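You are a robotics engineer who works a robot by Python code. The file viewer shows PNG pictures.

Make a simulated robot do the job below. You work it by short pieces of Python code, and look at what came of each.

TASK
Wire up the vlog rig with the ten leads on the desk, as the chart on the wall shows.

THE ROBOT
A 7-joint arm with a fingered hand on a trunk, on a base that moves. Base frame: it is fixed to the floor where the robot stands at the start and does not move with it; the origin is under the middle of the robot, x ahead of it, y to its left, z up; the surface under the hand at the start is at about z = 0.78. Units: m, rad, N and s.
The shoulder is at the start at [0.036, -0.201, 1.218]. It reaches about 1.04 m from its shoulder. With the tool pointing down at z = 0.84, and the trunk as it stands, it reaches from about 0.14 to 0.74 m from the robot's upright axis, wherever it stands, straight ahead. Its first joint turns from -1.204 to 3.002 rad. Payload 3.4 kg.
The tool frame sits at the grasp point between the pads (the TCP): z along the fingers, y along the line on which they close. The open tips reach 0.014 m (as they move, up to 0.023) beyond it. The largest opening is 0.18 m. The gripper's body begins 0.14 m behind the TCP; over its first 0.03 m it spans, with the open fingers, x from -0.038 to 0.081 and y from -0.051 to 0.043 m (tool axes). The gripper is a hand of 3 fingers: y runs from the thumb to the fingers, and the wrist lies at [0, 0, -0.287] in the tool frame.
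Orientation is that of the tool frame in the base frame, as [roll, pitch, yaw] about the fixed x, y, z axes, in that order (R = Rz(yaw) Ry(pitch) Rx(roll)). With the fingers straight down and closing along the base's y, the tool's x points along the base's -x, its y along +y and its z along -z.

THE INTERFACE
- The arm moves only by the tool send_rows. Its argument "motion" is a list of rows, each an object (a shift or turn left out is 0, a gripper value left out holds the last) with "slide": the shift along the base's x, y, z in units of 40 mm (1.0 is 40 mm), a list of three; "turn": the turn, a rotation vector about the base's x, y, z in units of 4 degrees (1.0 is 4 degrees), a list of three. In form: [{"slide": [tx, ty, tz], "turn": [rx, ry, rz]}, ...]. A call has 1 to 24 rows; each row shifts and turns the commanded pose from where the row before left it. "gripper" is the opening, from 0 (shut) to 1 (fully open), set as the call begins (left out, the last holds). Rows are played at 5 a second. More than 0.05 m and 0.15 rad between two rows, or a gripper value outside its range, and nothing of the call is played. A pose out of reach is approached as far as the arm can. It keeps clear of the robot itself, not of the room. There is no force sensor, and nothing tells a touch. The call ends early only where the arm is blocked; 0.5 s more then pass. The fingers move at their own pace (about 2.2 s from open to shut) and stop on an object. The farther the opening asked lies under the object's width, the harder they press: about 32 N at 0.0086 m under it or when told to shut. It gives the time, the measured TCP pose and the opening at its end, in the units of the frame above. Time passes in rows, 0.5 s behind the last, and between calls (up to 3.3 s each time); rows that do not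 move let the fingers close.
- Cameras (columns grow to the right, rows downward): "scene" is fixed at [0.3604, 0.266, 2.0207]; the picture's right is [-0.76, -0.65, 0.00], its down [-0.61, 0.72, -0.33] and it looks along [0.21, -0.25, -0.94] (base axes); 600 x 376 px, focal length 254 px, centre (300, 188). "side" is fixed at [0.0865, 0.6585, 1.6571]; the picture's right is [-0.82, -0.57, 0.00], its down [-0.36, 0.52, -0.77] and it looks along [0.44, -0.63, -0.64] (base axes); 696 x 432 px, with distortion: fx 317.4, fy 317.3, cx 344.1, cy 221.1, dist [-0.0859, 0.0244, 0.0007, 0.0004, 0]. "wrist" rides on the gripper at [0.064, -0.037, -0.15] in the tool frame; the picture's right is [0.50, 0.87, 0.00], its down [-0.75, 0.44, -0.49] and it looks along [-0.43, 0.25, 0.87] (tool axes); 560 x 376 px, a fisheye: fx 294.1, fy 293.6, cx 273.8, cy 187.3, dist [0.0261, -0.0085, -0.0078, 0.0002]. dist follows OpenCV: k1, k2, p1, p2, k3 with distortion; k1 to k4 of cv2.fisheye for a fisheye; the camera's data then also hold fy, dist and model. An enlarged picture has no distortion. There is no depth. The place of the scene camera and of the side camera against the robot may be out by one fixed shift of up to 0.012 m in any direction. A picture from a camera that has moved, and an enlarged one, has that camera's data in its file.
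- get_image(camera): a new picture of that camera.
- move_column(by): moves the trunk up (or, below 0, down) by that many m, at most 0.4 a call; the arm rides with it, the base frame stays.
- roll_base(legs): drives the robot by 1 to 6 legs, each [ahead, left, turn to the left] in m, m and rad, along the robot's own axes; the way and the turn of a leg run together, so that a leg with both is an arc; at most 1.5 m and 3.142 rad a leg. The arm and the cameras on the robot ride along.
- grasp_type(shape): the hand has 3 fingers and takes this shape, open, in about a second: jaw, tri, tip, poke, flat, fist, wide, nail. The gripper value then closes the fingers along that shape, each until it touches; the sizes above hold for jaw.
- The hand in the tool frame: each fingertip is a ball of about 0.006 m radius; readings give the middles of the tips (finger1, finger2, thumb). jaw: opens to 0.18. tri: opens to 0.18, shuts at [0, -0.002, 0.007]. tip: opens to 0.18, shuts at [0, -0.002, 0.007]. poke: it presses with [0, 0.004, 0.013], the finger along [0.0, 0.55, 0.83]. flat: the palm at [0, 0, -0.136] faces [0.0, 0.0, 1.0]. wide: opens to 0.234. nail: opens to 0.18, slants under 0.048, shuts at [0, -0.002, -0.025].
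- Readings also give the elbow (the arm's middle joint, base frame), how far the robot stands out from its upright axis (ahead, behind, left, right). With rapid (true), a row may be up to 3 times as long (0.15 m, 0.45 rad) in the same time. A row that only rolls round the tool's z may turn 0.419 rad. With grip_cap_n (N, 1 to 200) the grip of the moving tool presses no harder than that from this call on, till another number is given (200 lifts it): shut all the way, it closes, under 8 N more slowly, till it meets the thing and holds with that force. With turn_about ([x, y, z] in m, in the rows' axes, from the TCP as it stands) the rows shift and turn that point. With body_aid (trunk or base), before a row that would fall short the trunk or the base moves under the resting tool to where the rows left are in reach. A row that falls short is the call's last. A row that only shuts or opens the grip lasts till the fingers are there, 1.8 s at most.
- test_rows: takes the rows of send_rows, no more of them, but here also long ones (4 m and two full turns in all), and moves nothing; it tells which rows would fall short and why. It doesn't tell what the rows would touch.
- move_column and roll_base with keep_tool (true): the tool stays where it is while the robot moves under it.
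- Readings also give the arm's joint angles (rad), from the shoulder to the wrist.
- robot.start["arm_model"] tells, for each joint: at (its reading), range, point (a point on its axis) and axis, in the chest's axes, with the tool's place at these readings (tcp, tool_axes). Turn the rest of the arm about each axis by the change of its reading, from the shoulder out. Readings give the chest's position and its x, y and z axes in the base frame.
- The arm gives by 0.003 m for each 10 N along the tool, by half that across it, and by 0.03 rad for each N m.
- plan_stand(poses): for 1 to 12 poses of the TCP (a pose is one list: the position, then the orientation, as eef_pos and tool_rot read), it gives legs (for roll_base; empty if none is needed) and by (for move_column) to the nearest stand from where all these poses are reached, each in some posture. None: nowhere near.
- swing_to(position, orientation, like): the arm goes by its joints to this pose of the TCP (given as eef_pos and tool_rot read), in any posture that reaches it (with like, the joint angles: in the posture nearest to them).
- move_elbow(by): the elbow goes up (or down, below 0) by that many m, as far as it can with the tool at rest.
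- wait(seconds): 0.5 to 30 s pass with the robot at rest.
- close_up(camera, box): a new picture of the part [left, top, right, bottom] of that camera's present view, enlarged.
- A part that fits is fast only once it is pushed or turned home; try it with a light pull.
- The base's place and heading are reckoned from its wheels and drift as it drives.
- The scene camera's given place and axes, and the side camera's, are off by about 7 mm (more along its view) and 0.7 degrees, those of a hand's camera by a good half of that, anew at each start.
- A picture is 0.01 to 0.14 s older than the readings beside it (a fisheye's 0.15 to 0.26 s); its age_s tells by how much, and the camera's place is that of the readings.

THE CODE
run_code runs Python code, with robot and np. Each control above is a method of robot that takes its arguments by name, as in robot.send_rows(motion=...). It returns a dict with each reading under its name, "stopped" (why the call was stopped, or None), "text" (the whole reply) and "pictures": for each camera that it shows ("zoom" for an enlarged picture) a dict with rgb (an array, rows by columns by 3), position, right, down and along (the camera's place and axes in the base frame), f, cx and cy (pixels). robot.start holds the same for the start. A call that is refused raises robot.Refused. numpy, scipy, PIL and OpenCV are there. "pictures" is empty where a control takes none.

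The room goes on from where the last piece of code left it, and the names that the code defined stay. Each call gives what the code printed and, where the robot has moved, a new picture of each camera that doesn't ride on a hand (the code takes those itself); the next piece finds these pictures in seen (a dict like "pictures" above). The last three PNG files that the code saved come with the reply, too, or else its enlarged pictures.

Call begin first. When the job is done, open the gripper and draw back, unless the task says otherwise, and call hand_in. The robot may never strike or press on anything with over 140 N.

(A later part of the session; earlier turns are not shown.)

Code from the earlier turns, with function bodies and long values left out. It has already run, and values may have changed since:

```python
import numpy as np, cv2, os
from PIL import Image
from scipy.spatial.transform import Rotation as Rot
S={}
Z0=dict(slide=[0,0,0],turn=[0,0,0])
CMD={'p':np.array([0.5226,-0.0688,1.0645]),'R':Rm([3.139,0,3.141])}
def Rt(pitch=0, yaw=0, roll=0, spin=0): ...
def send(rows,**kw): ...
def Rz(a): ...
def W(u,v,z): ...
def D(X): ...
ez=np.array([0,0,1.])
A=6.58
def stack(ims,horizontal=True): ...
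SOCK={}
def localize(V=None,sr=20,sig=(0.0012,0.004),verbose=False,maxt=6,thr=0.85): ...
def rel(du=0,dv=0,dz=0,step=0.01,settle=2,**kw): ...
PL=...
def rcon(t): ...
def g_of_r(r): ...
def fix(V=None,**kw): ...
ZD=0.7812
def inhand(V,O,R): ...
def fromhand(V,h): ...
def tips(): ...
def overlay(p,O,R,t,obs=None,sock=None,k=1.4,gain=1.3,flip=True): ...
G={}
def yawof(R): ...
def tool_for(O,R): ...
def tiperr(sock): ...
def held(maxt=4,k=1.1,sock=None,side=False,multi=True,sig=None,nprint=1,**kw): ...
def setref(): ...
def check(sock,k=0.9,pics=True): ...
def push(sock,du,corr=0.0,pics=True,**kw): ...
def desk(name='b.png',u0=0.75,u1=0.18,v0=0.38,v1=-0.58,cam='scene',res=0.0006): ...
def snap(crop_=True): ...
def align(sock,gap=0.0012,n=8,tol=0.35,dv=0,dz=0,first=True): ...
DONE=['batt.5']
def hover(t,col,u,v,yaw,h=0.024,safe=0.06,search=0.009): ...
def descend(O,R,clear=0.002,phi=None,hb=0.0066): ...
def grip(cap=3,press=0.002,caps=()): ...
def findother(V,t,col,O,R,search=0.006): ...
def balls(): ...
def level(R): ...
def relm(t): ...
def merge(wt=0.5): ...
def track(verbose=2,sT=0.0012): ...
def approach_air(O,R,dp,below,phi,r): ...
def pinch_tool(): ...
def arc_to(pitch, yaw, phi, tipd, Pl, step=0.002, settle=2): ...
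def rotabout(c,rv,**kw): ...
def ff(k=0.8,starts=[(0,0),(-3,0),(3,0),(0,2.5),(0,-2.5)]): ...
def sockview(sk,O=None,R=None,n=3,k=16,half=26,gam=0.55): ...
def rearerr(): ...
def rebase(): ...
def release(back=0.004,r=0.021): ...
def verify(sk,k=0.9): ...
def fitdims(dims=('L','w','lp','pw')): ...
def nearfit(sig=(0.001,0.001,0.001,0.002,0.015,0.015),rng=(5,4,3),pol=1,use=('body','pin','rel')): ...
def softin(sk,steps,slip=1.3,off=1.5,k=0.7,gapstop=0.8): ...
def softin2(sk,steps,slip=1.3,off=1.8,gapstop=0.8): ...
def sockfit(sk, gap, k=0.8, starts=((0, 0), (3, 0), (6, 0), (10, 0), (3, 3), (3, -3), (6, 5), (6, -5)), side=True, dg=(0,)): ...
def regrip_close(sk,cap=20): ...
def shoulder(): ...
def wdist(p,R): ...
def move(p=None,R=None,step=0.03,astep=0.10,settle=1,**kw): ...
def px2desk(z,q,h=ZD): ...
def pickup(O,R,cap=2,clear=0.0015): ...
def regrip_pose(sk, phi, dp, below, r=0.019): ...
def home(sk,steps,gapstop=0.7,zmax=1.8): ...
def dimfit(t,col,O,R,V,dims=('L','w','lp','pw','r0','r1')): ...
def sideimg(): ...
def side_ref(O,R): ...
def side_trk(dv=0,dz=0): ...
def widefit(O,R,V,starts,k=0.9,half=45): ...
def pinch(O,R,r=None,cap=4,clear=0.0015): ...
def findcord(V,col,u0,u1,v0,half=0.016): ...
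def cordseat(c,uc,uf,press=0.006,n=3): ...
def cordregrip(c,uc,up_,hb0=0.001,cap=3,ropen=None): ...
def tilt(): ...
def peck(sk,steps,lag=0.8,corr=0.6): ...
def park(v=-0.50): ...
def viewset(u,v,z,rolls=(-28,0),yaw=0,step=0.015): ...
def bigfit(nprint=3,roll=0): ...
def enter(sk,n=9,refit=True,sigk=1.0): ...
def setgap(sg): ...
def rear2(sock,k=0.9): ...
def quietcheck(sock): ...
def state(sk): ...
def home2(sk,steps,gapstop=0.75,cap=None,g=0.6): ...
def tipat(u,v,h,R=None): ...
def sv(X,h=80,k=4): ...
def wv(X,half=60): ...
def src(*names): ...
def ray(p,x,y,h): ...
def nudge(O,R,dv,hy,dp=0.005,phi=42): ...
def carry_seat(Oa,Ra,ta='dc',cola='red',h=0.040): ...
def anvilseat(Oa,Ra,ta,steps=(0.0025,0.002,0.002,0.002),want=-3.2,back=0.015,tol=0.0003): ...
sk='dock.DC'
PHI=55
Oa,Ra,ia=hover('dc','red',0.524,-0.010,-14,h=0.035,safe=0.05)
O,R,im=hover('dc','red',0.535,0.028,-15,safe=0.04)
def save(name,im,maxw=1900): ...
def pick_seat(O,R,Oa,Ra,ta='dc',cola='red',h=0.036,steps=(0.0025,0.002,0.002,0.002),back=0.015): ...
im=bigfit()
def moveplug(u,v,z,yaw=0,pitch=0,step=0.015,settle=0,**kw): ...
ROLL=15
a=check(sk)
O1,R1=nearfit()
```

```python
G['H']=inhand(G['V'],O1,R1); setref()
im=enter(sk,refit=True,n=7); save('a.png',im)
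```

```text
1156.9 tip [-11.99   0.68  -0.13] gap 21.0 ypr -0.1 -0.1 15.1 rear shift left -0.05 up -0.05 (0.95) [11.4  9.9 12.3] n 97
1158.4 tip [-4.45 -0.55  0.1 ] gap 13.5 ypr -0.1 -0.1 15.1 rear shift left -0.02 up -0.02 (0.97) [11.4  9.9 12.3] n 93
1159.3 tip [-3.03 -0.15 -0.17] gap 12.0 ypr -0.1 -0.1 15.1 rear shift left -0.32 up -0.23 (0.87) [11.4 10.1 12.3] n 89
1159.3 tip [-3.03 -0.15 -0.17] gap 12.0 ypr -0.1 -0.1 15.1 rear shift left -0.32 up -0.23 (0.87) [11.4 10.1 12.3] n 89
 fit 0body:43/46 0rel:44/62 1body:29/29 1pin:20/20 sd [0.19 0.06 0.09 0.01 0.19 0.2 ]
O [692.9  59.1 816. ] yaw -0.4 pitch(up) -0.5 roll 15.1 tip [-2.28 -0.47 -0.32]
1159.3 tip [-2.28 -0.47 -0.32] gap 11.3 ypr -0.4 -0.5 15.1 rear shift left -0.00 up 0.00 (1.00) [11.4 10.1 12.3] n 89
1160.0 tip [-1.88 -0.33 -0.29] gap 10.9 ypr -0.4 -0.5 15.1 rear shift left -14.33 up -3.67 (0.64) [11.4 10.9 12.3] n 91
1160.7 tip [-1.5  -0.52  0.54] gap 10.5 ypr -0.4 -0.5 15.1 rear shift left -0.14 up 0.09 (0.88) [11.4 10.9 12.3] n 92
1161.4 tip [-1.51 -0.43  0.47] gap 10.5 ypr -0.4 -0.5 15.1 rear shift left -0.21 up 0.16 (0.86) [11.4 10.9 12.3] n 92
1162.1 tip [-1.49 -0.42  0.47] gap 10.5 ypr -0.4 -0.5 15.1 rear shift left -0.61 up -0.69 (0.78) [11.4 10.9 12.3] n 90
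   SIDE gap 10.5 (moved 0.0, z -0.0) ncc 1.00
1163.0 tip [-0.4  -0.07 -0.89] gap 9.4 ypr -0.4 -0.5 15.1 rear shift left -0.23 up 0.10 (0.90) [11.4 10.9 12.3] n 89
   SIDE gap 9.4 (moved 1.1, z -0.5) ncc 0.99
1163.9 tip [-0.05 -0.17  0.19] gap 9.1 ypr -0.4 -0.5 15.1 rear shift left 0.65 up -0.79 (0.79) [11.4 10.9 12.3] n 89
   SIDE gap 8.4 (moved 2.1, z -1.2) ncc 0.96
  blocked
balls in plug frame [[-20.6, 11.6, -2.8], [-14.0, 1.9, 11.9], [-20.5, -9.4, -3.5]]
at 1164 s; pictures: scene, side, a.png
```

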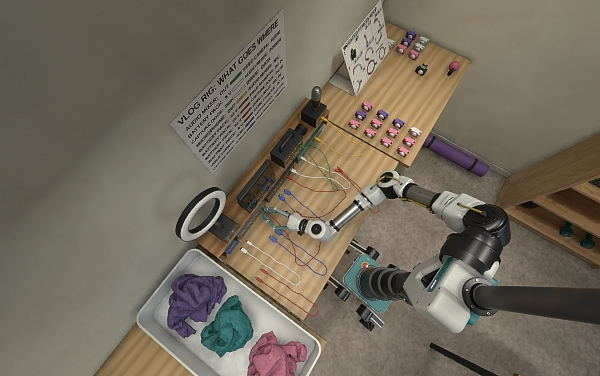

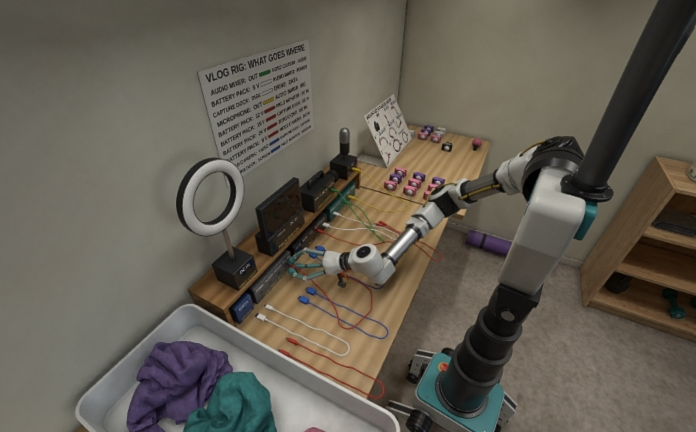

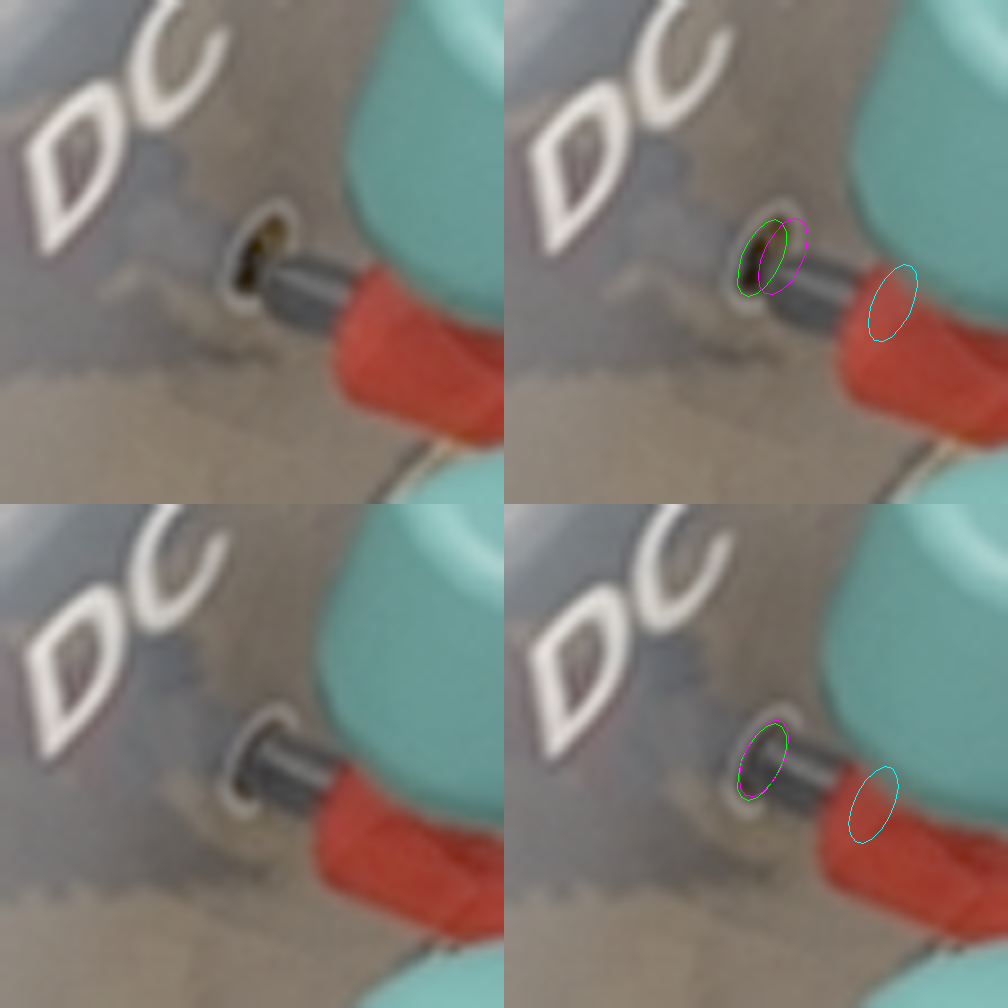

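```python
a=check(sk); O1,R1=nearfit(sig=(0.001,0.0015,0.0015,0.002,0.05,0.05))
t=G['t']
save('a.png',stack([a,overlay(G['z'],O1,R1,t,k=0.9,sock=sk,gain=1.4),overlay(G['zs'],O1,R1,t,k=4.5,sock=sk,flip=False)]))
```

```text
1163.9 tip [-0.05 -0.17  0.19] gap 9.1 ypr -0.4 -0.5 15.1 rear shift left 0.65 up -0.79 (0.79) [11.4 10.9 12.3] n 89
 fit 0body:49/52 0rel:46/56 1body:19/19 1pin:22/22 sd [0.2  0.04 0.06 0.01 0.15 0.16]
O [695.4  59.5 816.4] yaw -0.4 pitch(up) 0.1 roll 15.1 tip [ 0.29 -0.06  0.23]
at 1164 s; pictures: a.png
```

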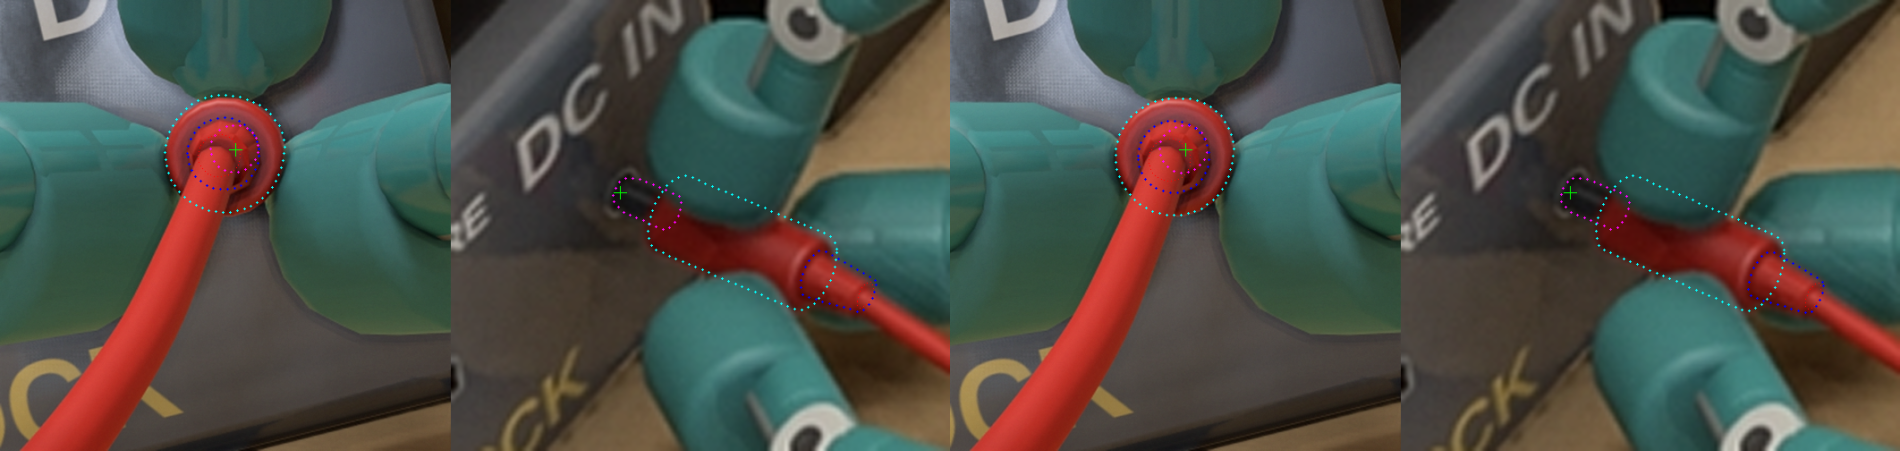

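```python
def peck(sk,steps,lag=0.8,corr=0.6):
    sg=side_trk(); g0=(SOCK[sk][0]-D(G['O'])[0])*1000-sg; cmd=0; s0=sg
    for du in steps:
        push(sk,du,corr=corr,pics=False); sg=side_trk(dv=tiperr(sk)[1]-G['sref'].get('v',0)); hg=(SOCK[sk][0]-D(G['O'])[0])*1000; cmd+=du*1000
        if sg-(hg-g0)>lag or (np.hypot(*G['sh'][:2])>0.9 and G['sh'][2]>0.85) or cmd-(s0-sg)>1.8: print('  blocked'); return False
    return True
G['H']=inhand(G['V'],O1,R1); G['O'],G['R']=O1,R1; setref(); side_ref(O1,R1); G['sref']['v']=tiperr(sk)[1]
peck(sk,[0.001]*5); balls(); save('a.png',sockview(sk,G['O'],G['R'],half=28,k=11))
```

```text
SIDE gap 8.7 (moved 0.0, z -0.0) ncc 1.00
1164.9 tip [1.68 0.21 0.07] gap 7.3 ypr -0.4 0.1 15.1 rear shift left -0.14 up 0.08 (0.82) [11.4 10.9 12.3] n 87
   SIDE gap 8.3 (moved 0.4, z 0.6) ncc 0.99
  blocked
balls in plug frame [[-20.9, 11.6, -2.5], [-14.3, 1.9, 12.1], [-20.9, -9.4, -3.3]]
at 1165 s; pictures: scene, side, a.png
```

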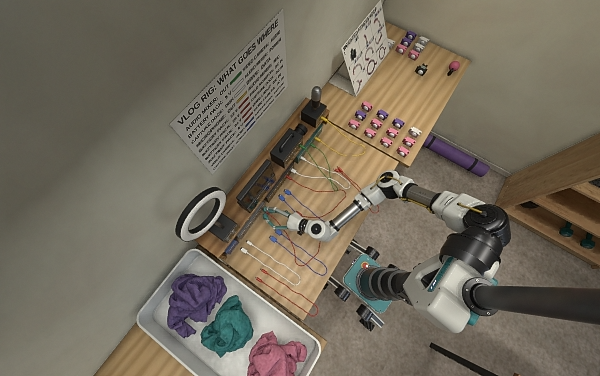

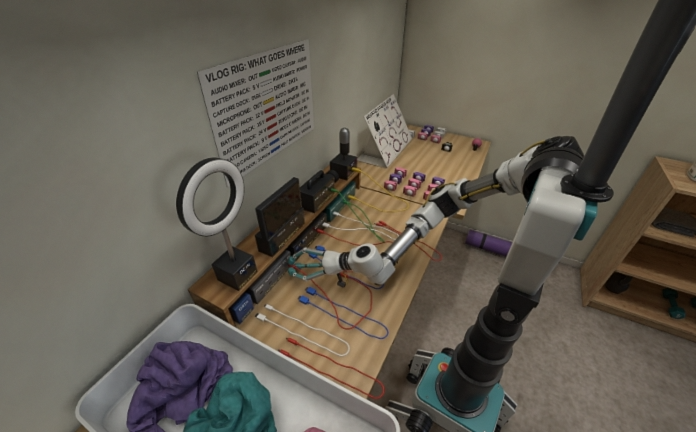

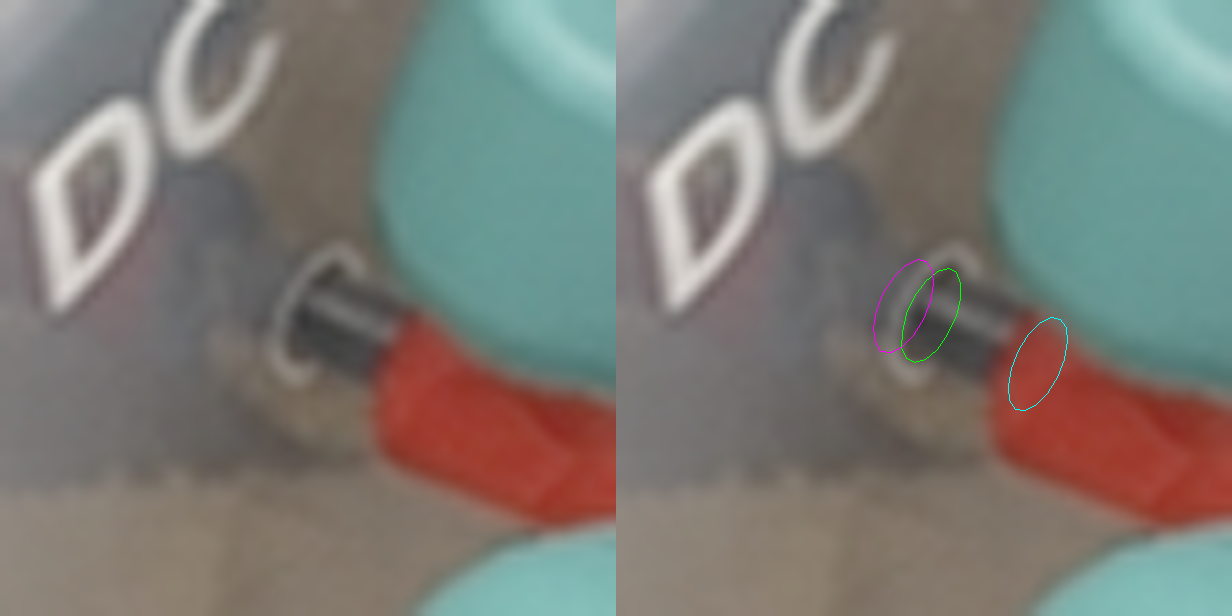

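```python
peck(sk,[0.001]*4); balls(); s0=sockview(sk,G['O'],G['R'],half=28,k=11); a=check(sk); O1,R1=nearfit(sig=(0.0015,0.0015,0.0015,0.002,0.05,0.05)); save('a.png',stack([s0[:,:616],a]))
```

```text
SIDE gap 8.1 (moved 0.6, z 0.3) ncc 0.99
1165.8 tip [2.   0.44 0.19] gap 7.0 ypr -0.4 0.1 15.1 rear shift left -0.02 up 0.06 (0.82) [11.4 10.9 12.3] n 86
   SIDE gap 8.1 (moved 0.6, z 0.7) ncc 0.99
1166.7 tip [ 2.29 -0.27 -0.33] gap 6.7 ypr -0.3 0.1 15.1 rear shift left -0.36 up -0.18 (0.77) [11.5  9.  12.3] n 90
   SIDE gap 8.0 (moved 0.7, z 0.2) ncc 0.97
  blocked
balls in plug frame [[-21.0, 10.9, -3.9], [-15.5, 0.9, 10.6], [-20.9, -9.4, -3.3]]
1166.7 tip [ 2.29 -0.27 -0.33] gap 6.7 ypr -0.3 0.1 15.1 rear shift left -0.36 up -0.19 (0.77) [11.5  9.  12.3] n 91
 fit 0body:39/48 0rel:35/55 1body:27/28 1pin:21/21 sd [0.24 0.05 0.07 0.01 0.17 0.17]
O [695.9  59.4 815.9] yaw 0.1 pitch(up) 0.7 roll 15.1 tip [ 0.79 -0.15 -0.21]
at 1167 s; pictures: scene, side, a.png
```

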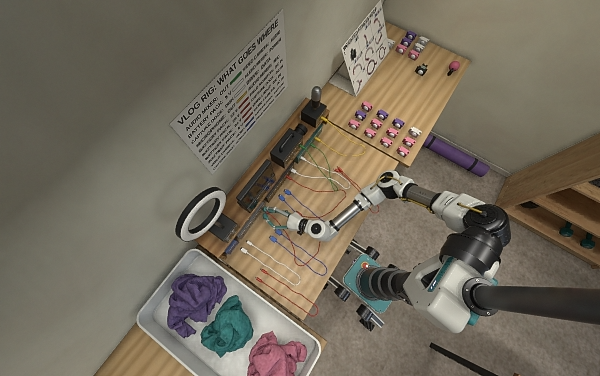

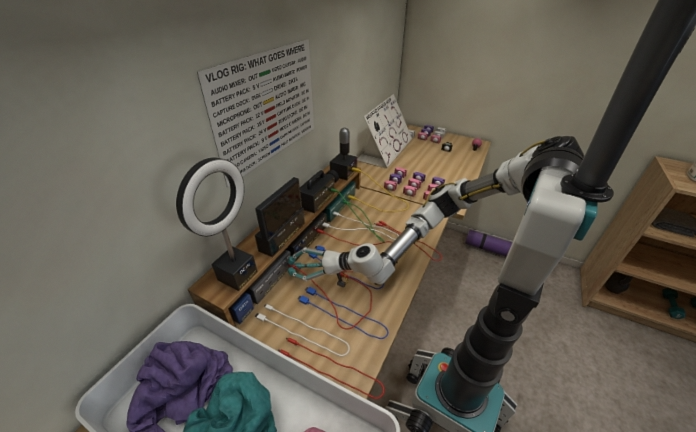

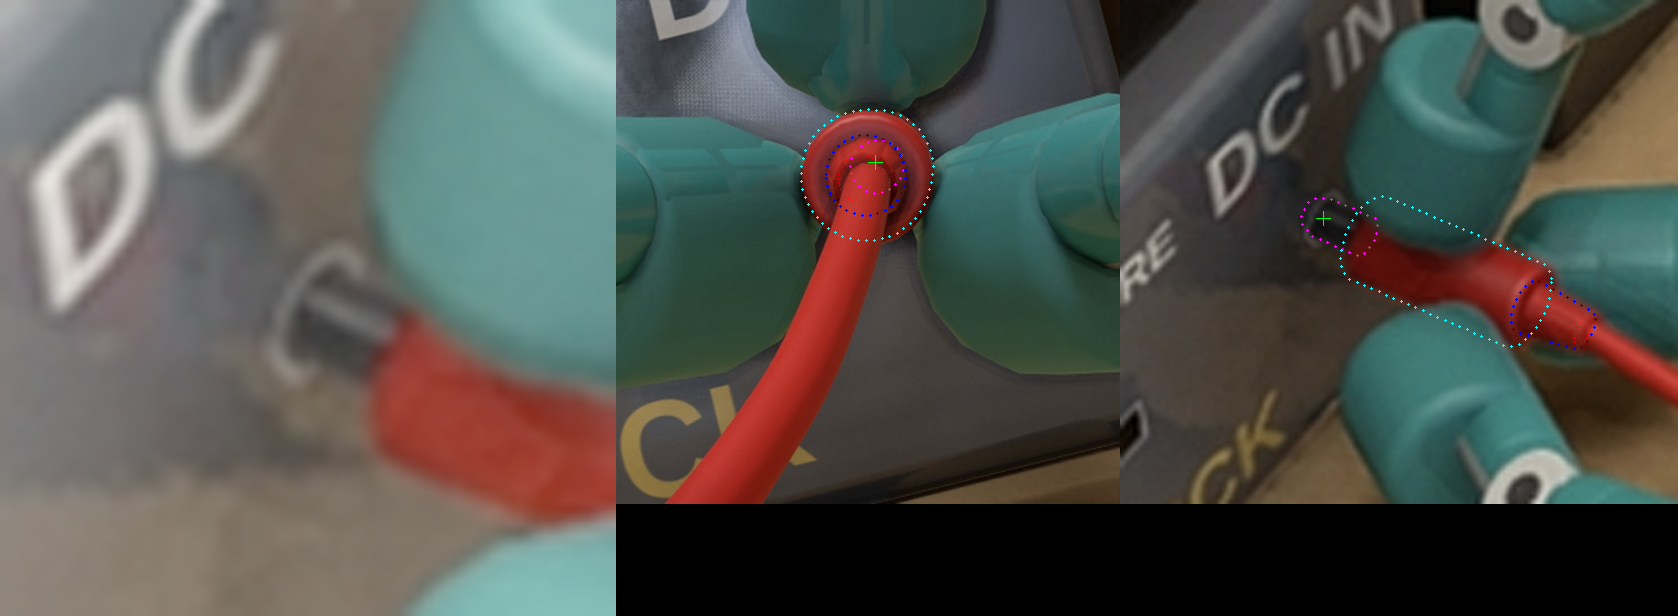

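```python
G['H']=inhand(G['V'],O1,R1); G['O'],G['R']=O1,R1
rel(du=-0.0008,step=0.001)
ims=home2(sk,[0.0015]*4,cap=16); save('a.png',ims[-1])
```

```text
1168.9 hand gap 7.5   SIDE gap 8.4 (moved 0.3, z 2.3) ncc 0.97
   rear off v -0.03 z 0.50 sc 82 pads x -19.6 z -2.3 top x -14.6
1169.9 hand gap 8.1   SIDE gap 8.1 (moved 0.6, z 1.0) ncc 0.96
   rear off v 0.10 z -0.00 sc 127 pads x -19.5 z -2.9 top x -14.8
1171.0 hand gap 6.9   SIDE gap 7.7 (moved 1.0, z 2.0) ncc 0.97
   rear off v 0.09 z 0.23 sc 110 pads x -18.9 z -2.8 top x -13.9
1171.9 hand gap 6.9   SIDE gap 6.5 (moved 2.2, z 1.2) ncc 0.96
   rear off v 0.25 z 0.18 sc 93 pads x -19.4 z -2.9 top x -14.3
1172.8 hand gap 5.5   SIDE gap 5.9 (moved 2.8, z 0.9) ncc 0.96
   rear off v 0.50 z 0.08 sc 99 pads x -19.2 z -2.8 top x -14.1
at 1173 s; pictures: scene, side, a.png
```

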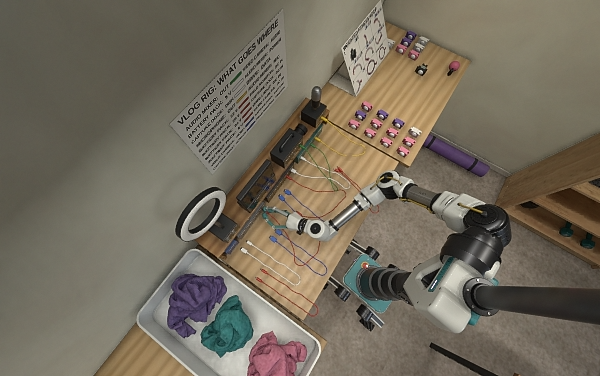

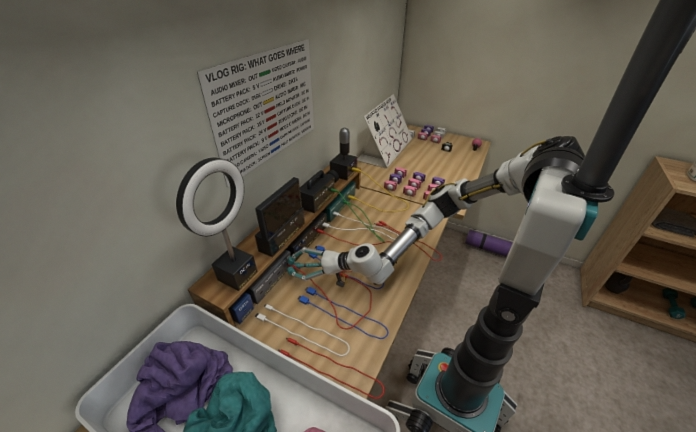

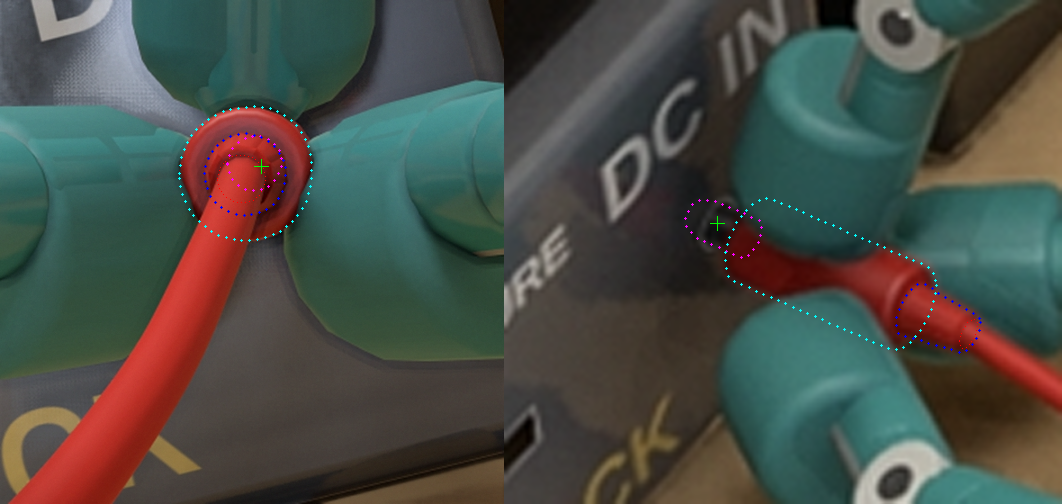

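```python
ims=home2(sk,[0.002]*6); 
if G['sgap']<0.9:
    home2(sk,[0.0012]); release(back=0.003); im=verify(sk); save('a.png',im)
else: save('a.png',ims[-1])
```

```text
1173.9 hand gap 4.6   SIDE gap 5.5 (moved 3.2, z 1.0) ncc 0.97
   rear off v 0.16 z -0.43 sc 89 pads x -18.5 z -2.5 top x -13.5
1175.2 hand gap 4.3   SIDE gap 4.9 (moved 3.8, z 1.1) ncc 0.98
   rear off v -0.19 z -0.58 sc 100 pads x -18.2 z -2.4 top x -13.2
1176.3 hand gap 1.8   SIDE gap 1.6 (moved 7.1, z 1.1) ncc 0.98
   rear off v -0.15 z -0.15 sc 70 pads x -18.5 z -2.6 top x -14.0
1177.4 hand gap 0.2   SIDE gap 0.2 (moved 8.5, z 1.4) ncc 0.97
   rear off v 0.05 z 0.38 sc 75 pads x -18.6 z -2.9 top x -14.1
1178.3 hand gap -0.1   SIDE gap 0.4 (moved 8.3, z 1.4) ncc 0.97
   rear off v 0.11 z 0.27 sc 76 pads x -18.2 z -2.9 top x -13.7
VERIFY sc 192 O [704.3  59.5 816.5] yaw -0.1 pitch(up) 0.3 roll 0.0 gap -0.1 [(191, np.float64(-0.2)), (188, np.float64(-0.2))]
at 1184 s; pictures: scene, side, a.png
```

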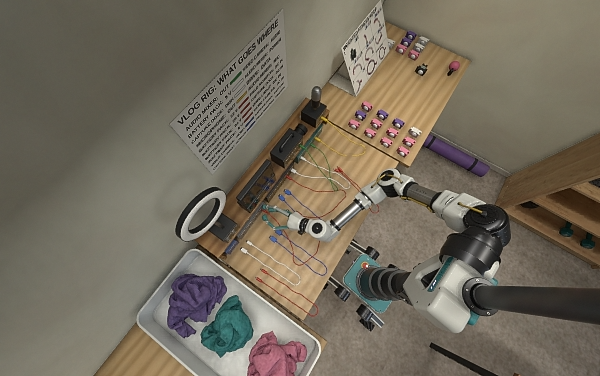

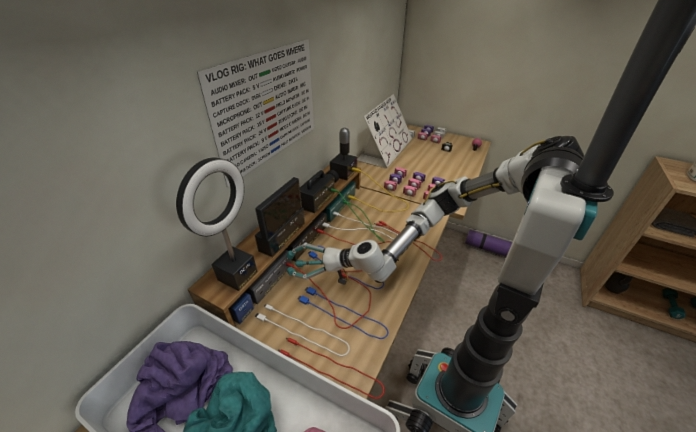

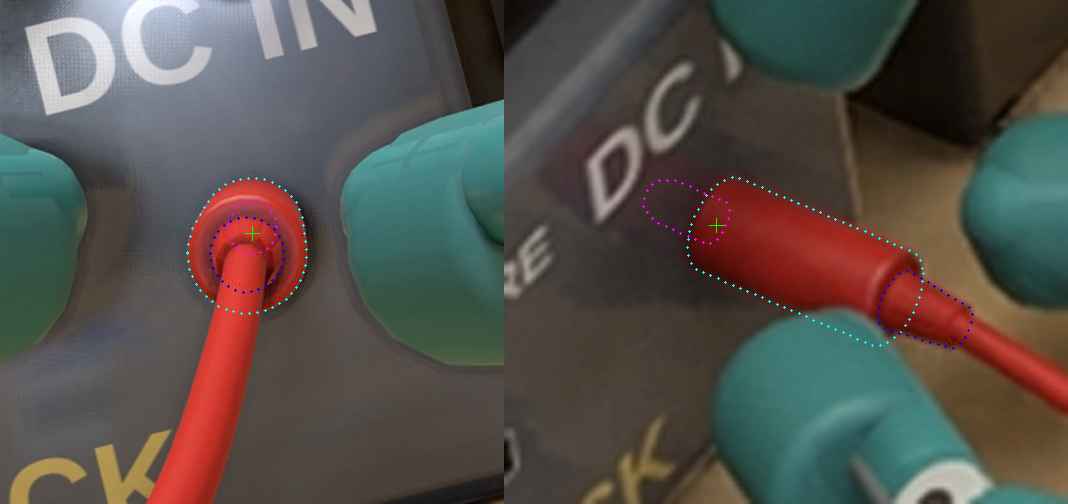

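```python
DONE.append(sk); ROLL=0
def park(v=-0.50):
    p=D(CMD['p'])
    if p[0]>0.65: rel(du=-0.03,dz=0.035,settle=0)
    p=D(CMD['p']); move(W(min(p[0],0.60),p[1],max(p[2],0.92)),Rt(55,A,0,30),settle=0); move(W(0.58,p[1],0.99),Rt(55,A,0,30),settle=0); move(W(0.58,v,0.99),Rt(55,A,0,30))
park(); desk('b.png',v1=-0.40,res=0.0005)
```

```text
at 1192 s; pictures: scene, side, b.png
```

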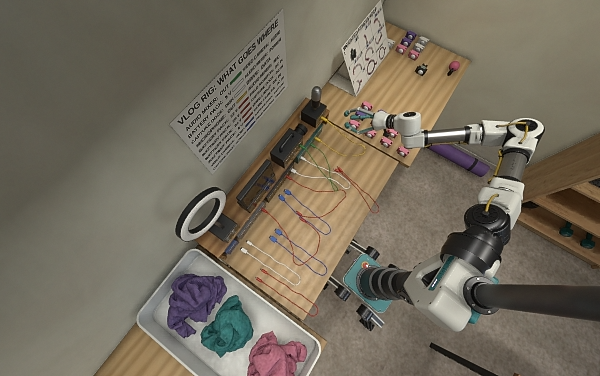

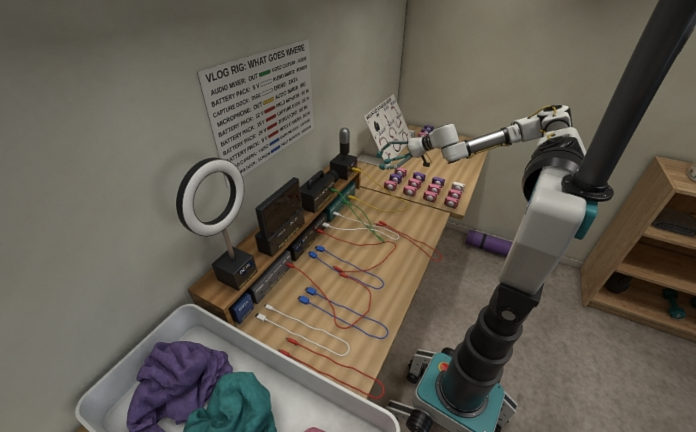

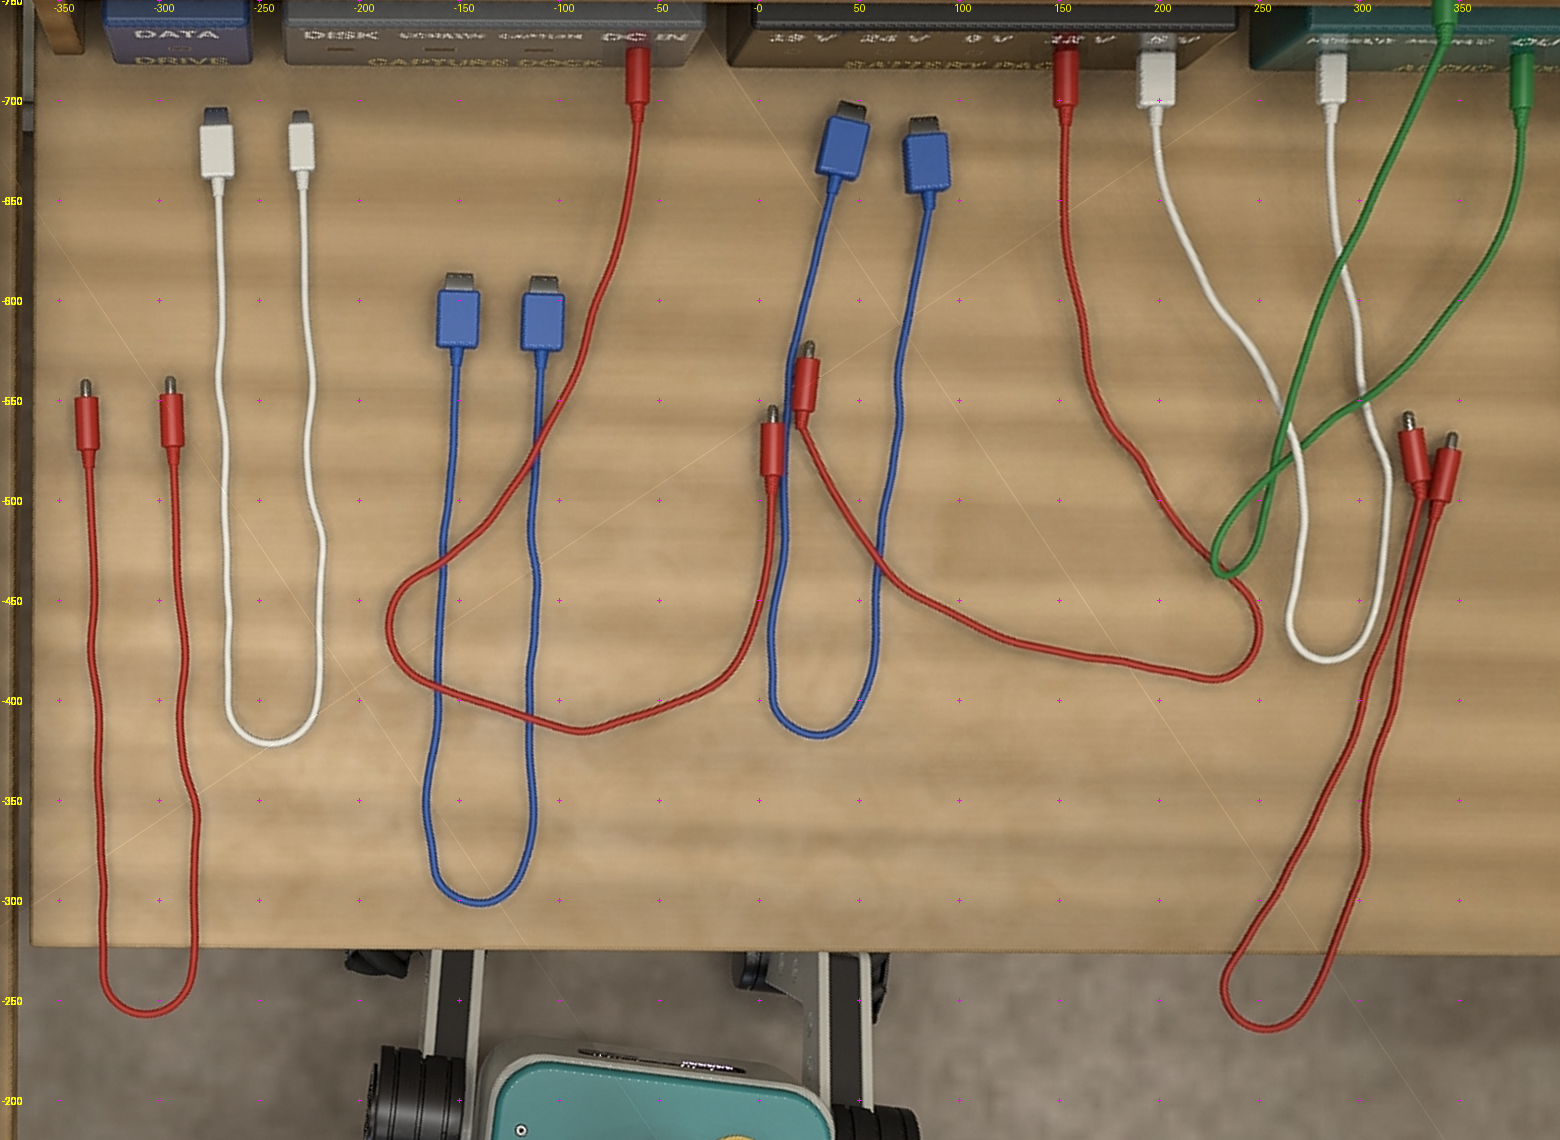

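```python
sk='dock.SCREEN'; PHI=55
move(W(0.58,-0.1,0.99),Rt(55,A,0,30),settle=0); move(W(0.59,0.14,0.90),Rt(55,A,0,30)); fix(maxt=4)
O,R,im=hover('hdmi','blue',0.594,0.144,-1,h=0.04,safe=0.06)
V=fix(maxt=4); O1,R1,m,im2=dimfit('hdmi','blue',O,R,V,dims=('L','w','h','lp','pw','r0','r1','lr','rr'))
print({k:(round(float(v)*1000,2) if k!='kind' else v) for k,v in m.items()}); save('a.png',stack([im,im2]))
```

```text
WEAK localisation 1
 coarse [589.9 143.7  -1.7] -0.93
 fit 0body:221/229 0rel:0/19 sd [0.27 0.05 0.1  0.18 0.15 0.13]
O [587.1 143.8 788.3] yaw -1.8 pitch(up) -1.3 roll -0.1
 fit 0body:209/216 0rel:34/38 1body:48/48 1pin:5/5 sd [0.42 0.04 0.17 0.1  0.37 0.11]
 dims {'L': 28.55, 'w': 21.06, 'h': 12.23, 'lp': 8.6, 'pw': 14.04, 'r0': 3.55, 'r1': 2.78, 'lr': 9.3, 'rr': 2.14}
O [593.  143.7 785.9] yaw -1.7 pitch(up) -0.9 roll -0.1 height 4.7110095209718095
{'kind': 'box', 'L': 28.55, 'w': 21.06, 'h': 12.23, 'lp': 8.6, 'pw': 14.04, 'ph': 4.5, 'dp': 21.0, 'r0': 3.55, 'r1': 2.78, 'lr': 9.3, 'rc': 2.0, 'rr': 2.14}
at 1201 s; pictures: scene, side, a.png
```

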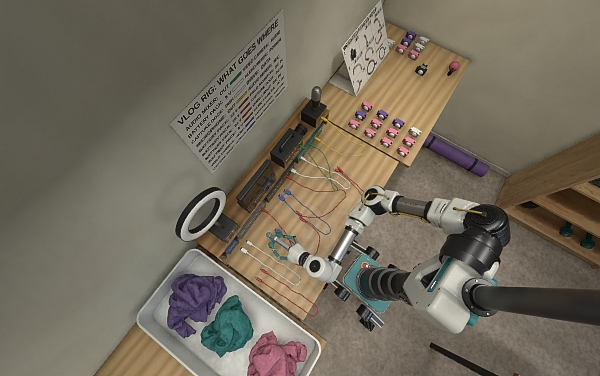

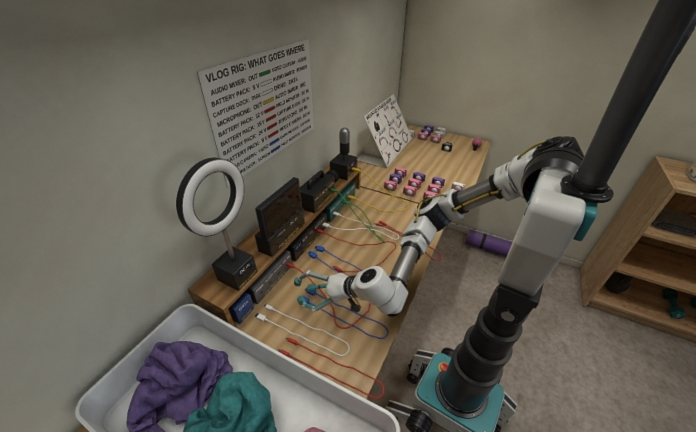

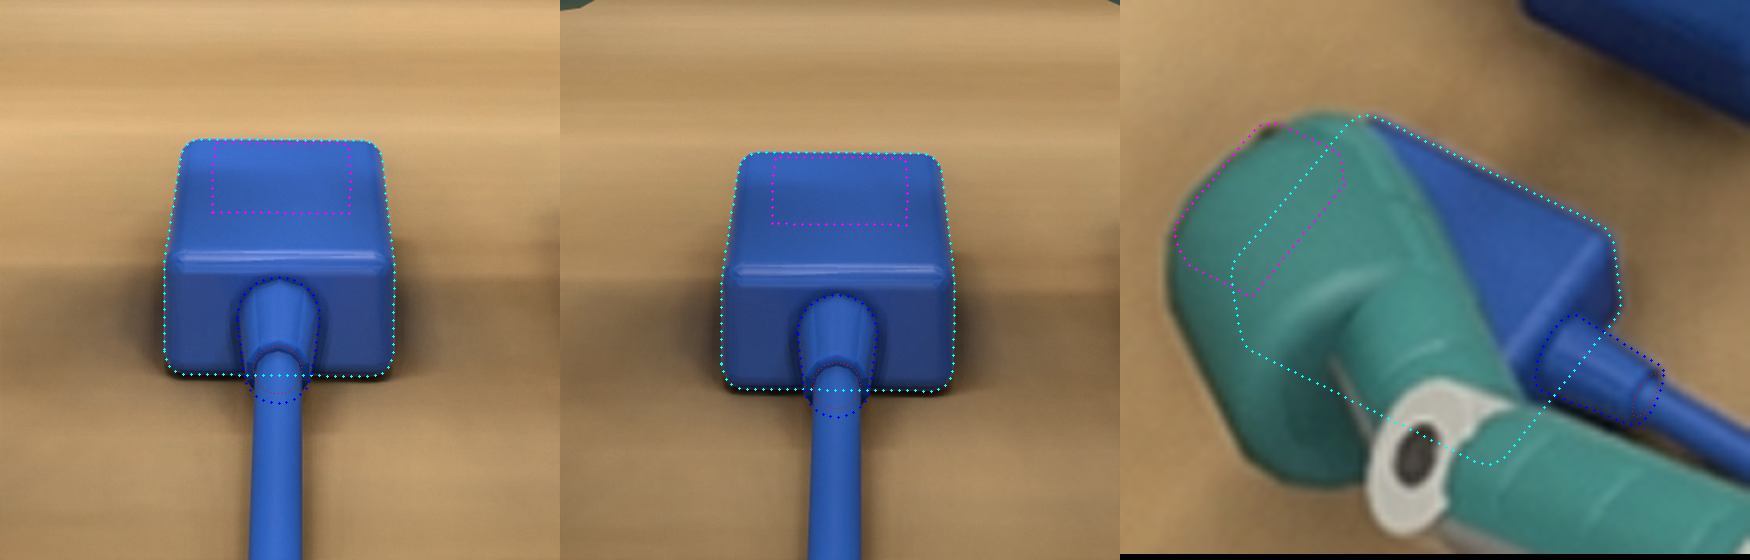

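```python
print(V['n'])
rel(dv=-0.045,dz=0.005,step=0.015,settle=3); V=fix(maxt=5); print(V['n'])
O1[2]=ZD+0.006; O1,R1,m,im2=dimfit('hdmi','blue',O1,level(R1),V,dims=('L','w','h','lp','pw','ph','r0','r1','lr','rr'))
print({k:(round(float(v)*1000,2) if k!='kind' else v) for k,v in m.items()}); save('a.png',im2)
```

```text
96
109
 fit 0body:209/210 0rel:2/3 1body:105/105 1pin:38/38 sd [0.12 0.05 0.08 0.1  0.27 0.17]
 dims {'L': 27.68, 'w': 20.78, 'h': 12.35, 'lp': 8.79, 'pw': 14.08, 'ph': 4.29, 'r0': 5.14, 'r1': 2.8, 'lr': 9.3, 'rr': 2.06}
O [592.  143.8 786.3] yaw -1.6 pitch(up) -0.4 roll -0.0 height 5.068495653089422
{'kind': 'box', 'L': 27.68, 'w': 20.78, 'h': 12.35, 'lp': 8.79, 'pw': 14.08, 'ph': 4.29, 'dp': 21.0, 'r0': 5.14, 'r1': 2.8, 'lr': 9.3, 'rc': 2.0, 'rr': 2.06}
at 1202 s; pictures: scene, side, a.png
```

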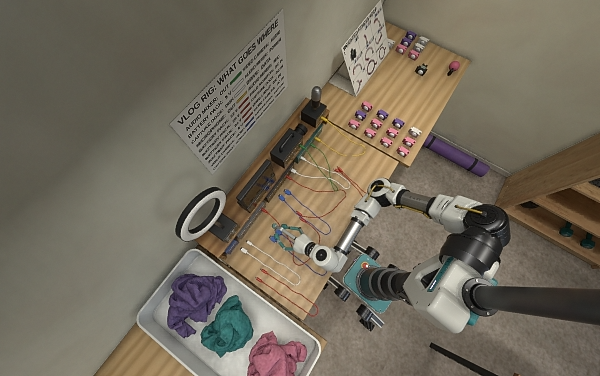

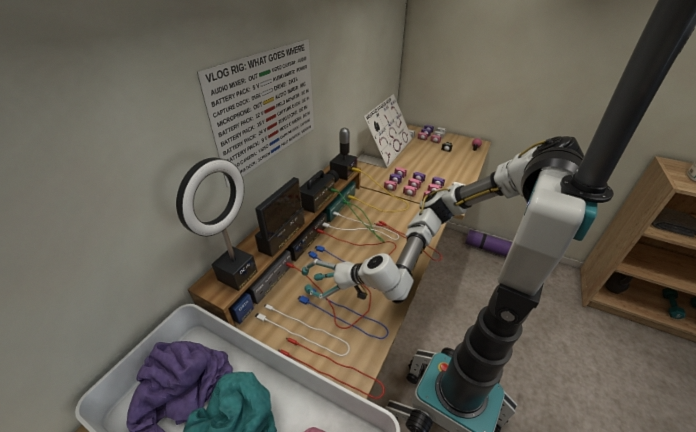

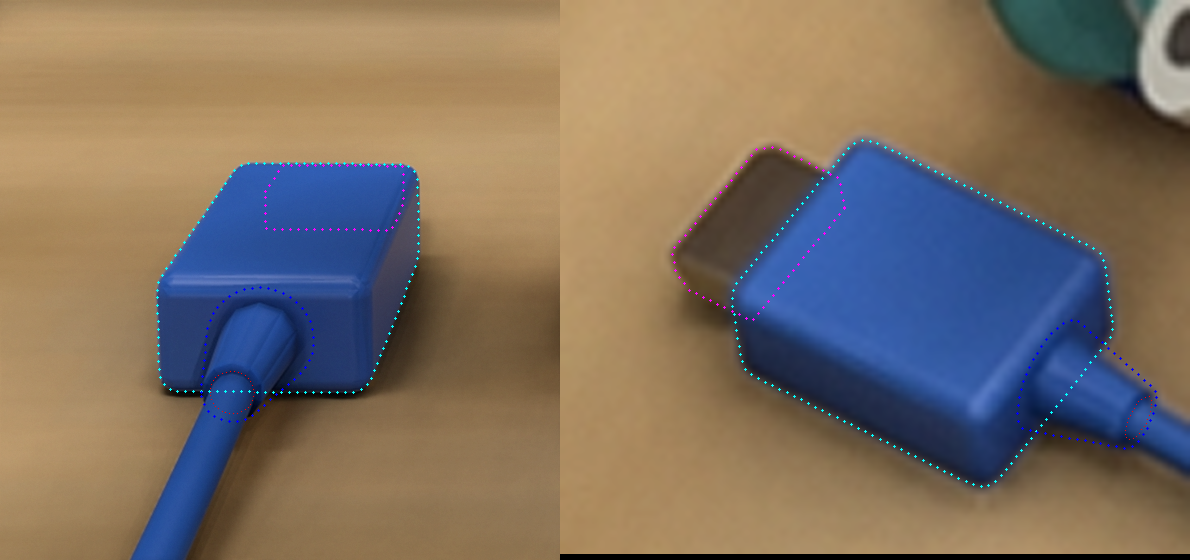

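```python
PL['hdmi'].update(L=0.0278,w=0.02085,h=0.0122,lp=0.0089,pw=0.014,ph=0.0044,r0=0.0036,r1=0.0028,lr=0.0093,rr=0.0021,dp=0.021)
O,R,im=hover('hdmi','blue',0.592,0.1438,-1.6,safe=0.03,search=0.004)
im2=descend(O,level(R),clear=0.0015,hb=0.0058); im3=grip(cap=2,press=0.0); balls()
save('a.png',stack([im,im2,im3]))
```

```text
coarse [590.3 144.   -1. ] -0.91
 fit 0body:230/231 0rel:25/34 sd [0.25 0.04 0.08 0.16 0.12 0.11]
O [591.2 143.7 786.6] yaw -1.7 pitch(up) -0.5 roll -0.1
 servo [0.75 0.48 0.08] [ 0.19 -0.17  0.04] 80
 servo [ 0.3  -0.08  1.3 ] [ 0.18 -0.18  0.05] 84
 servo [ 0.41 -0.3  -0.13] [-0.43  0.03  0.09] 80
 down (array([-0.31, -0.31,  0.69]), array([-0.03,  0.18,  0.05])) [20.6 20.3 19.8]
 fit 0body:230/231 0rel:22/34 sd [0.23 0.05 0.04 0.15 0.1  0.12]
O [591.5 143.6 786.5] yaw -1.6 pitch(up) -0.5 roll -0.0
 fit 0body:89/90 0rel:26/40 sd [0.37 0.05 0.07 0.2  0.17 0.16]
gripped O [591.8 142.8 786.5] yaw -2.8 pitch(up) -0.4 roll 0.7 [-1.17 -0.15 -0.56] [18.   3.7 17.1]
balls in plug frame [[-22.2, 16.5, 1.7], [-14.8, 0.2, 11.1], [-22.1, -14.2, 1.0]]
at 1211 s; pictures: scene, side, a.png
```

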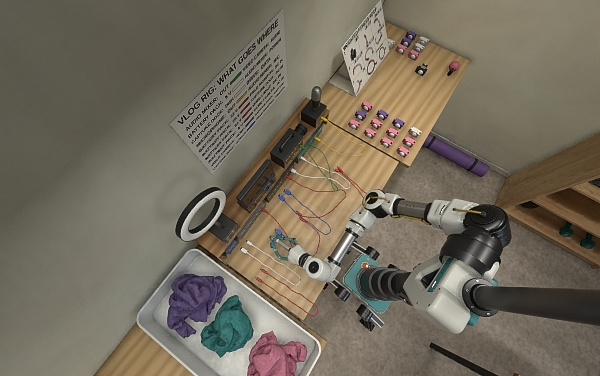

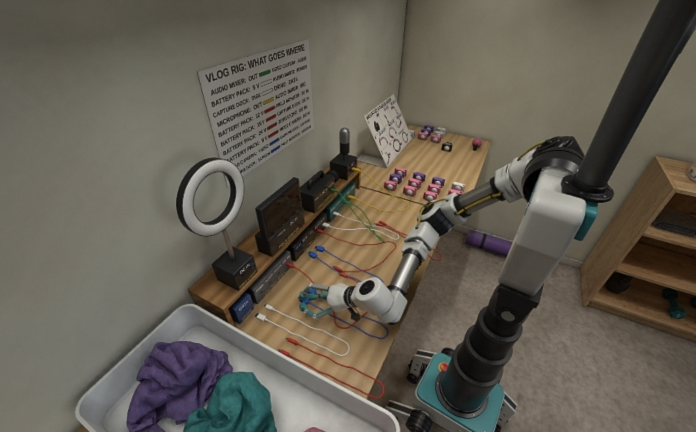

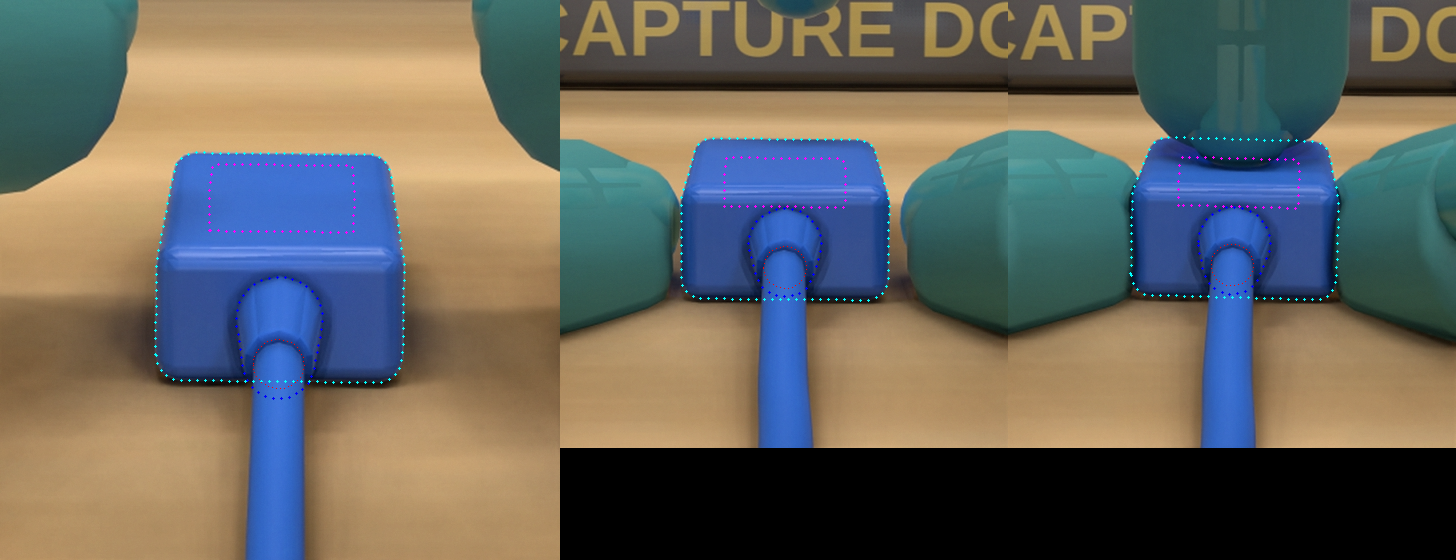

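```python
def anvilseat(Oa,Ra,ta,steps=(0.0025,0.002,0.002,0.002),want=-3.2,back=0.015,tol=0.0003):
    t=G['t']; m=PL[t]; yaw=yawof(Ra); a=Rz(A+yaw)[:,0]; nrm=Rz(A+yaw)[:,1]; C=Oa-a*back; z=(Oa-Ra[:,0]*back)[2]+PL[ta]['h']/2+m['h']/2; Od=D(C+a*m['dp'])
    moveplug(Od[0],Od[1],z+0.006,yaw,step=0.006,settle=3); fix(maxt=3)
    moveplug(Od[0],Od[1],z+0.0015,yaw,step=0.003,settle=3)
    for i in range(4):
        V=fix(maxt=3); O,R=fromhand(V,G['H']); P_=O-R[:,0]*m['dp']; e=(P_-C)@nrm; print('  off anvil %.2f  h %.2f'%(e*1000,(P_[2]-z)*1000))
        if abs(e)<tol or i==3: break
        move(CMD['p']-nrm*e*0.9,CMD['R'],settle=2)
    ims=[snap()]; rel(dz=-(P_[2]-z),step=0.001,settle=0); H0=G['H']
    for dz in steps:
        rel(dz=-dz,step=0.001,settle=2); V=localize(maxt=3); O,R=fromhand(V,H0); P_=O-R[:,0]*m['dp']; sink=z-P_[2]
        G['H']=inhand(V,O+ez*max(sink-0.0005,0),R); bz=((np.array(S['fingertips'])-G['H'][0])@G['H'][1]*1000)[[0,2],2].mean()
        print('  hand sank %.2f off anvil %.2f pads at %.1f'%(sink*1000,(P_-C)@nrm*1000,bz)); ims.append(snap())
        if bz<want: break
    return stack(ims)
send([Z0]*3,gripper=g_of_r(0.0075),grip_cap_n=2)
rel(dz=0.003,step=0.001,settle=0); rel(dz=0.022,step=0.005); c=held(side=True,k=0.8); balls()
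Oa,Ra,ia=findother(G['V'],'hdmi','blue',W(0.591,0.102,0.786),Rz(A-1),search=0.004)
save('a.png',stack([c,ia]))
```

```text
1214.4 sc 313 O [591.4 143.  808.7] yaw -2.0 pitch(up) 0.1 roll 0.5 [17.   2.6 17.9] n 67
balls in plug frame [[-22.0, 15.6, 1.9], [-17.1, -0.8, 11.2], [-22.6, -14.5, 1.0]]
 coarse [588.   99.6  -9.1] -0.81
 fit 0body:152/154 0rel:38/40 sd [0.3  0.12 0.11 0.29 0.15 0.2 ]
O [590.6 101.7 786.5] yaw -1.8 pitch(up) -0.2 roll 0.4
at 1214 s; pictures: scene, side, a.png
```

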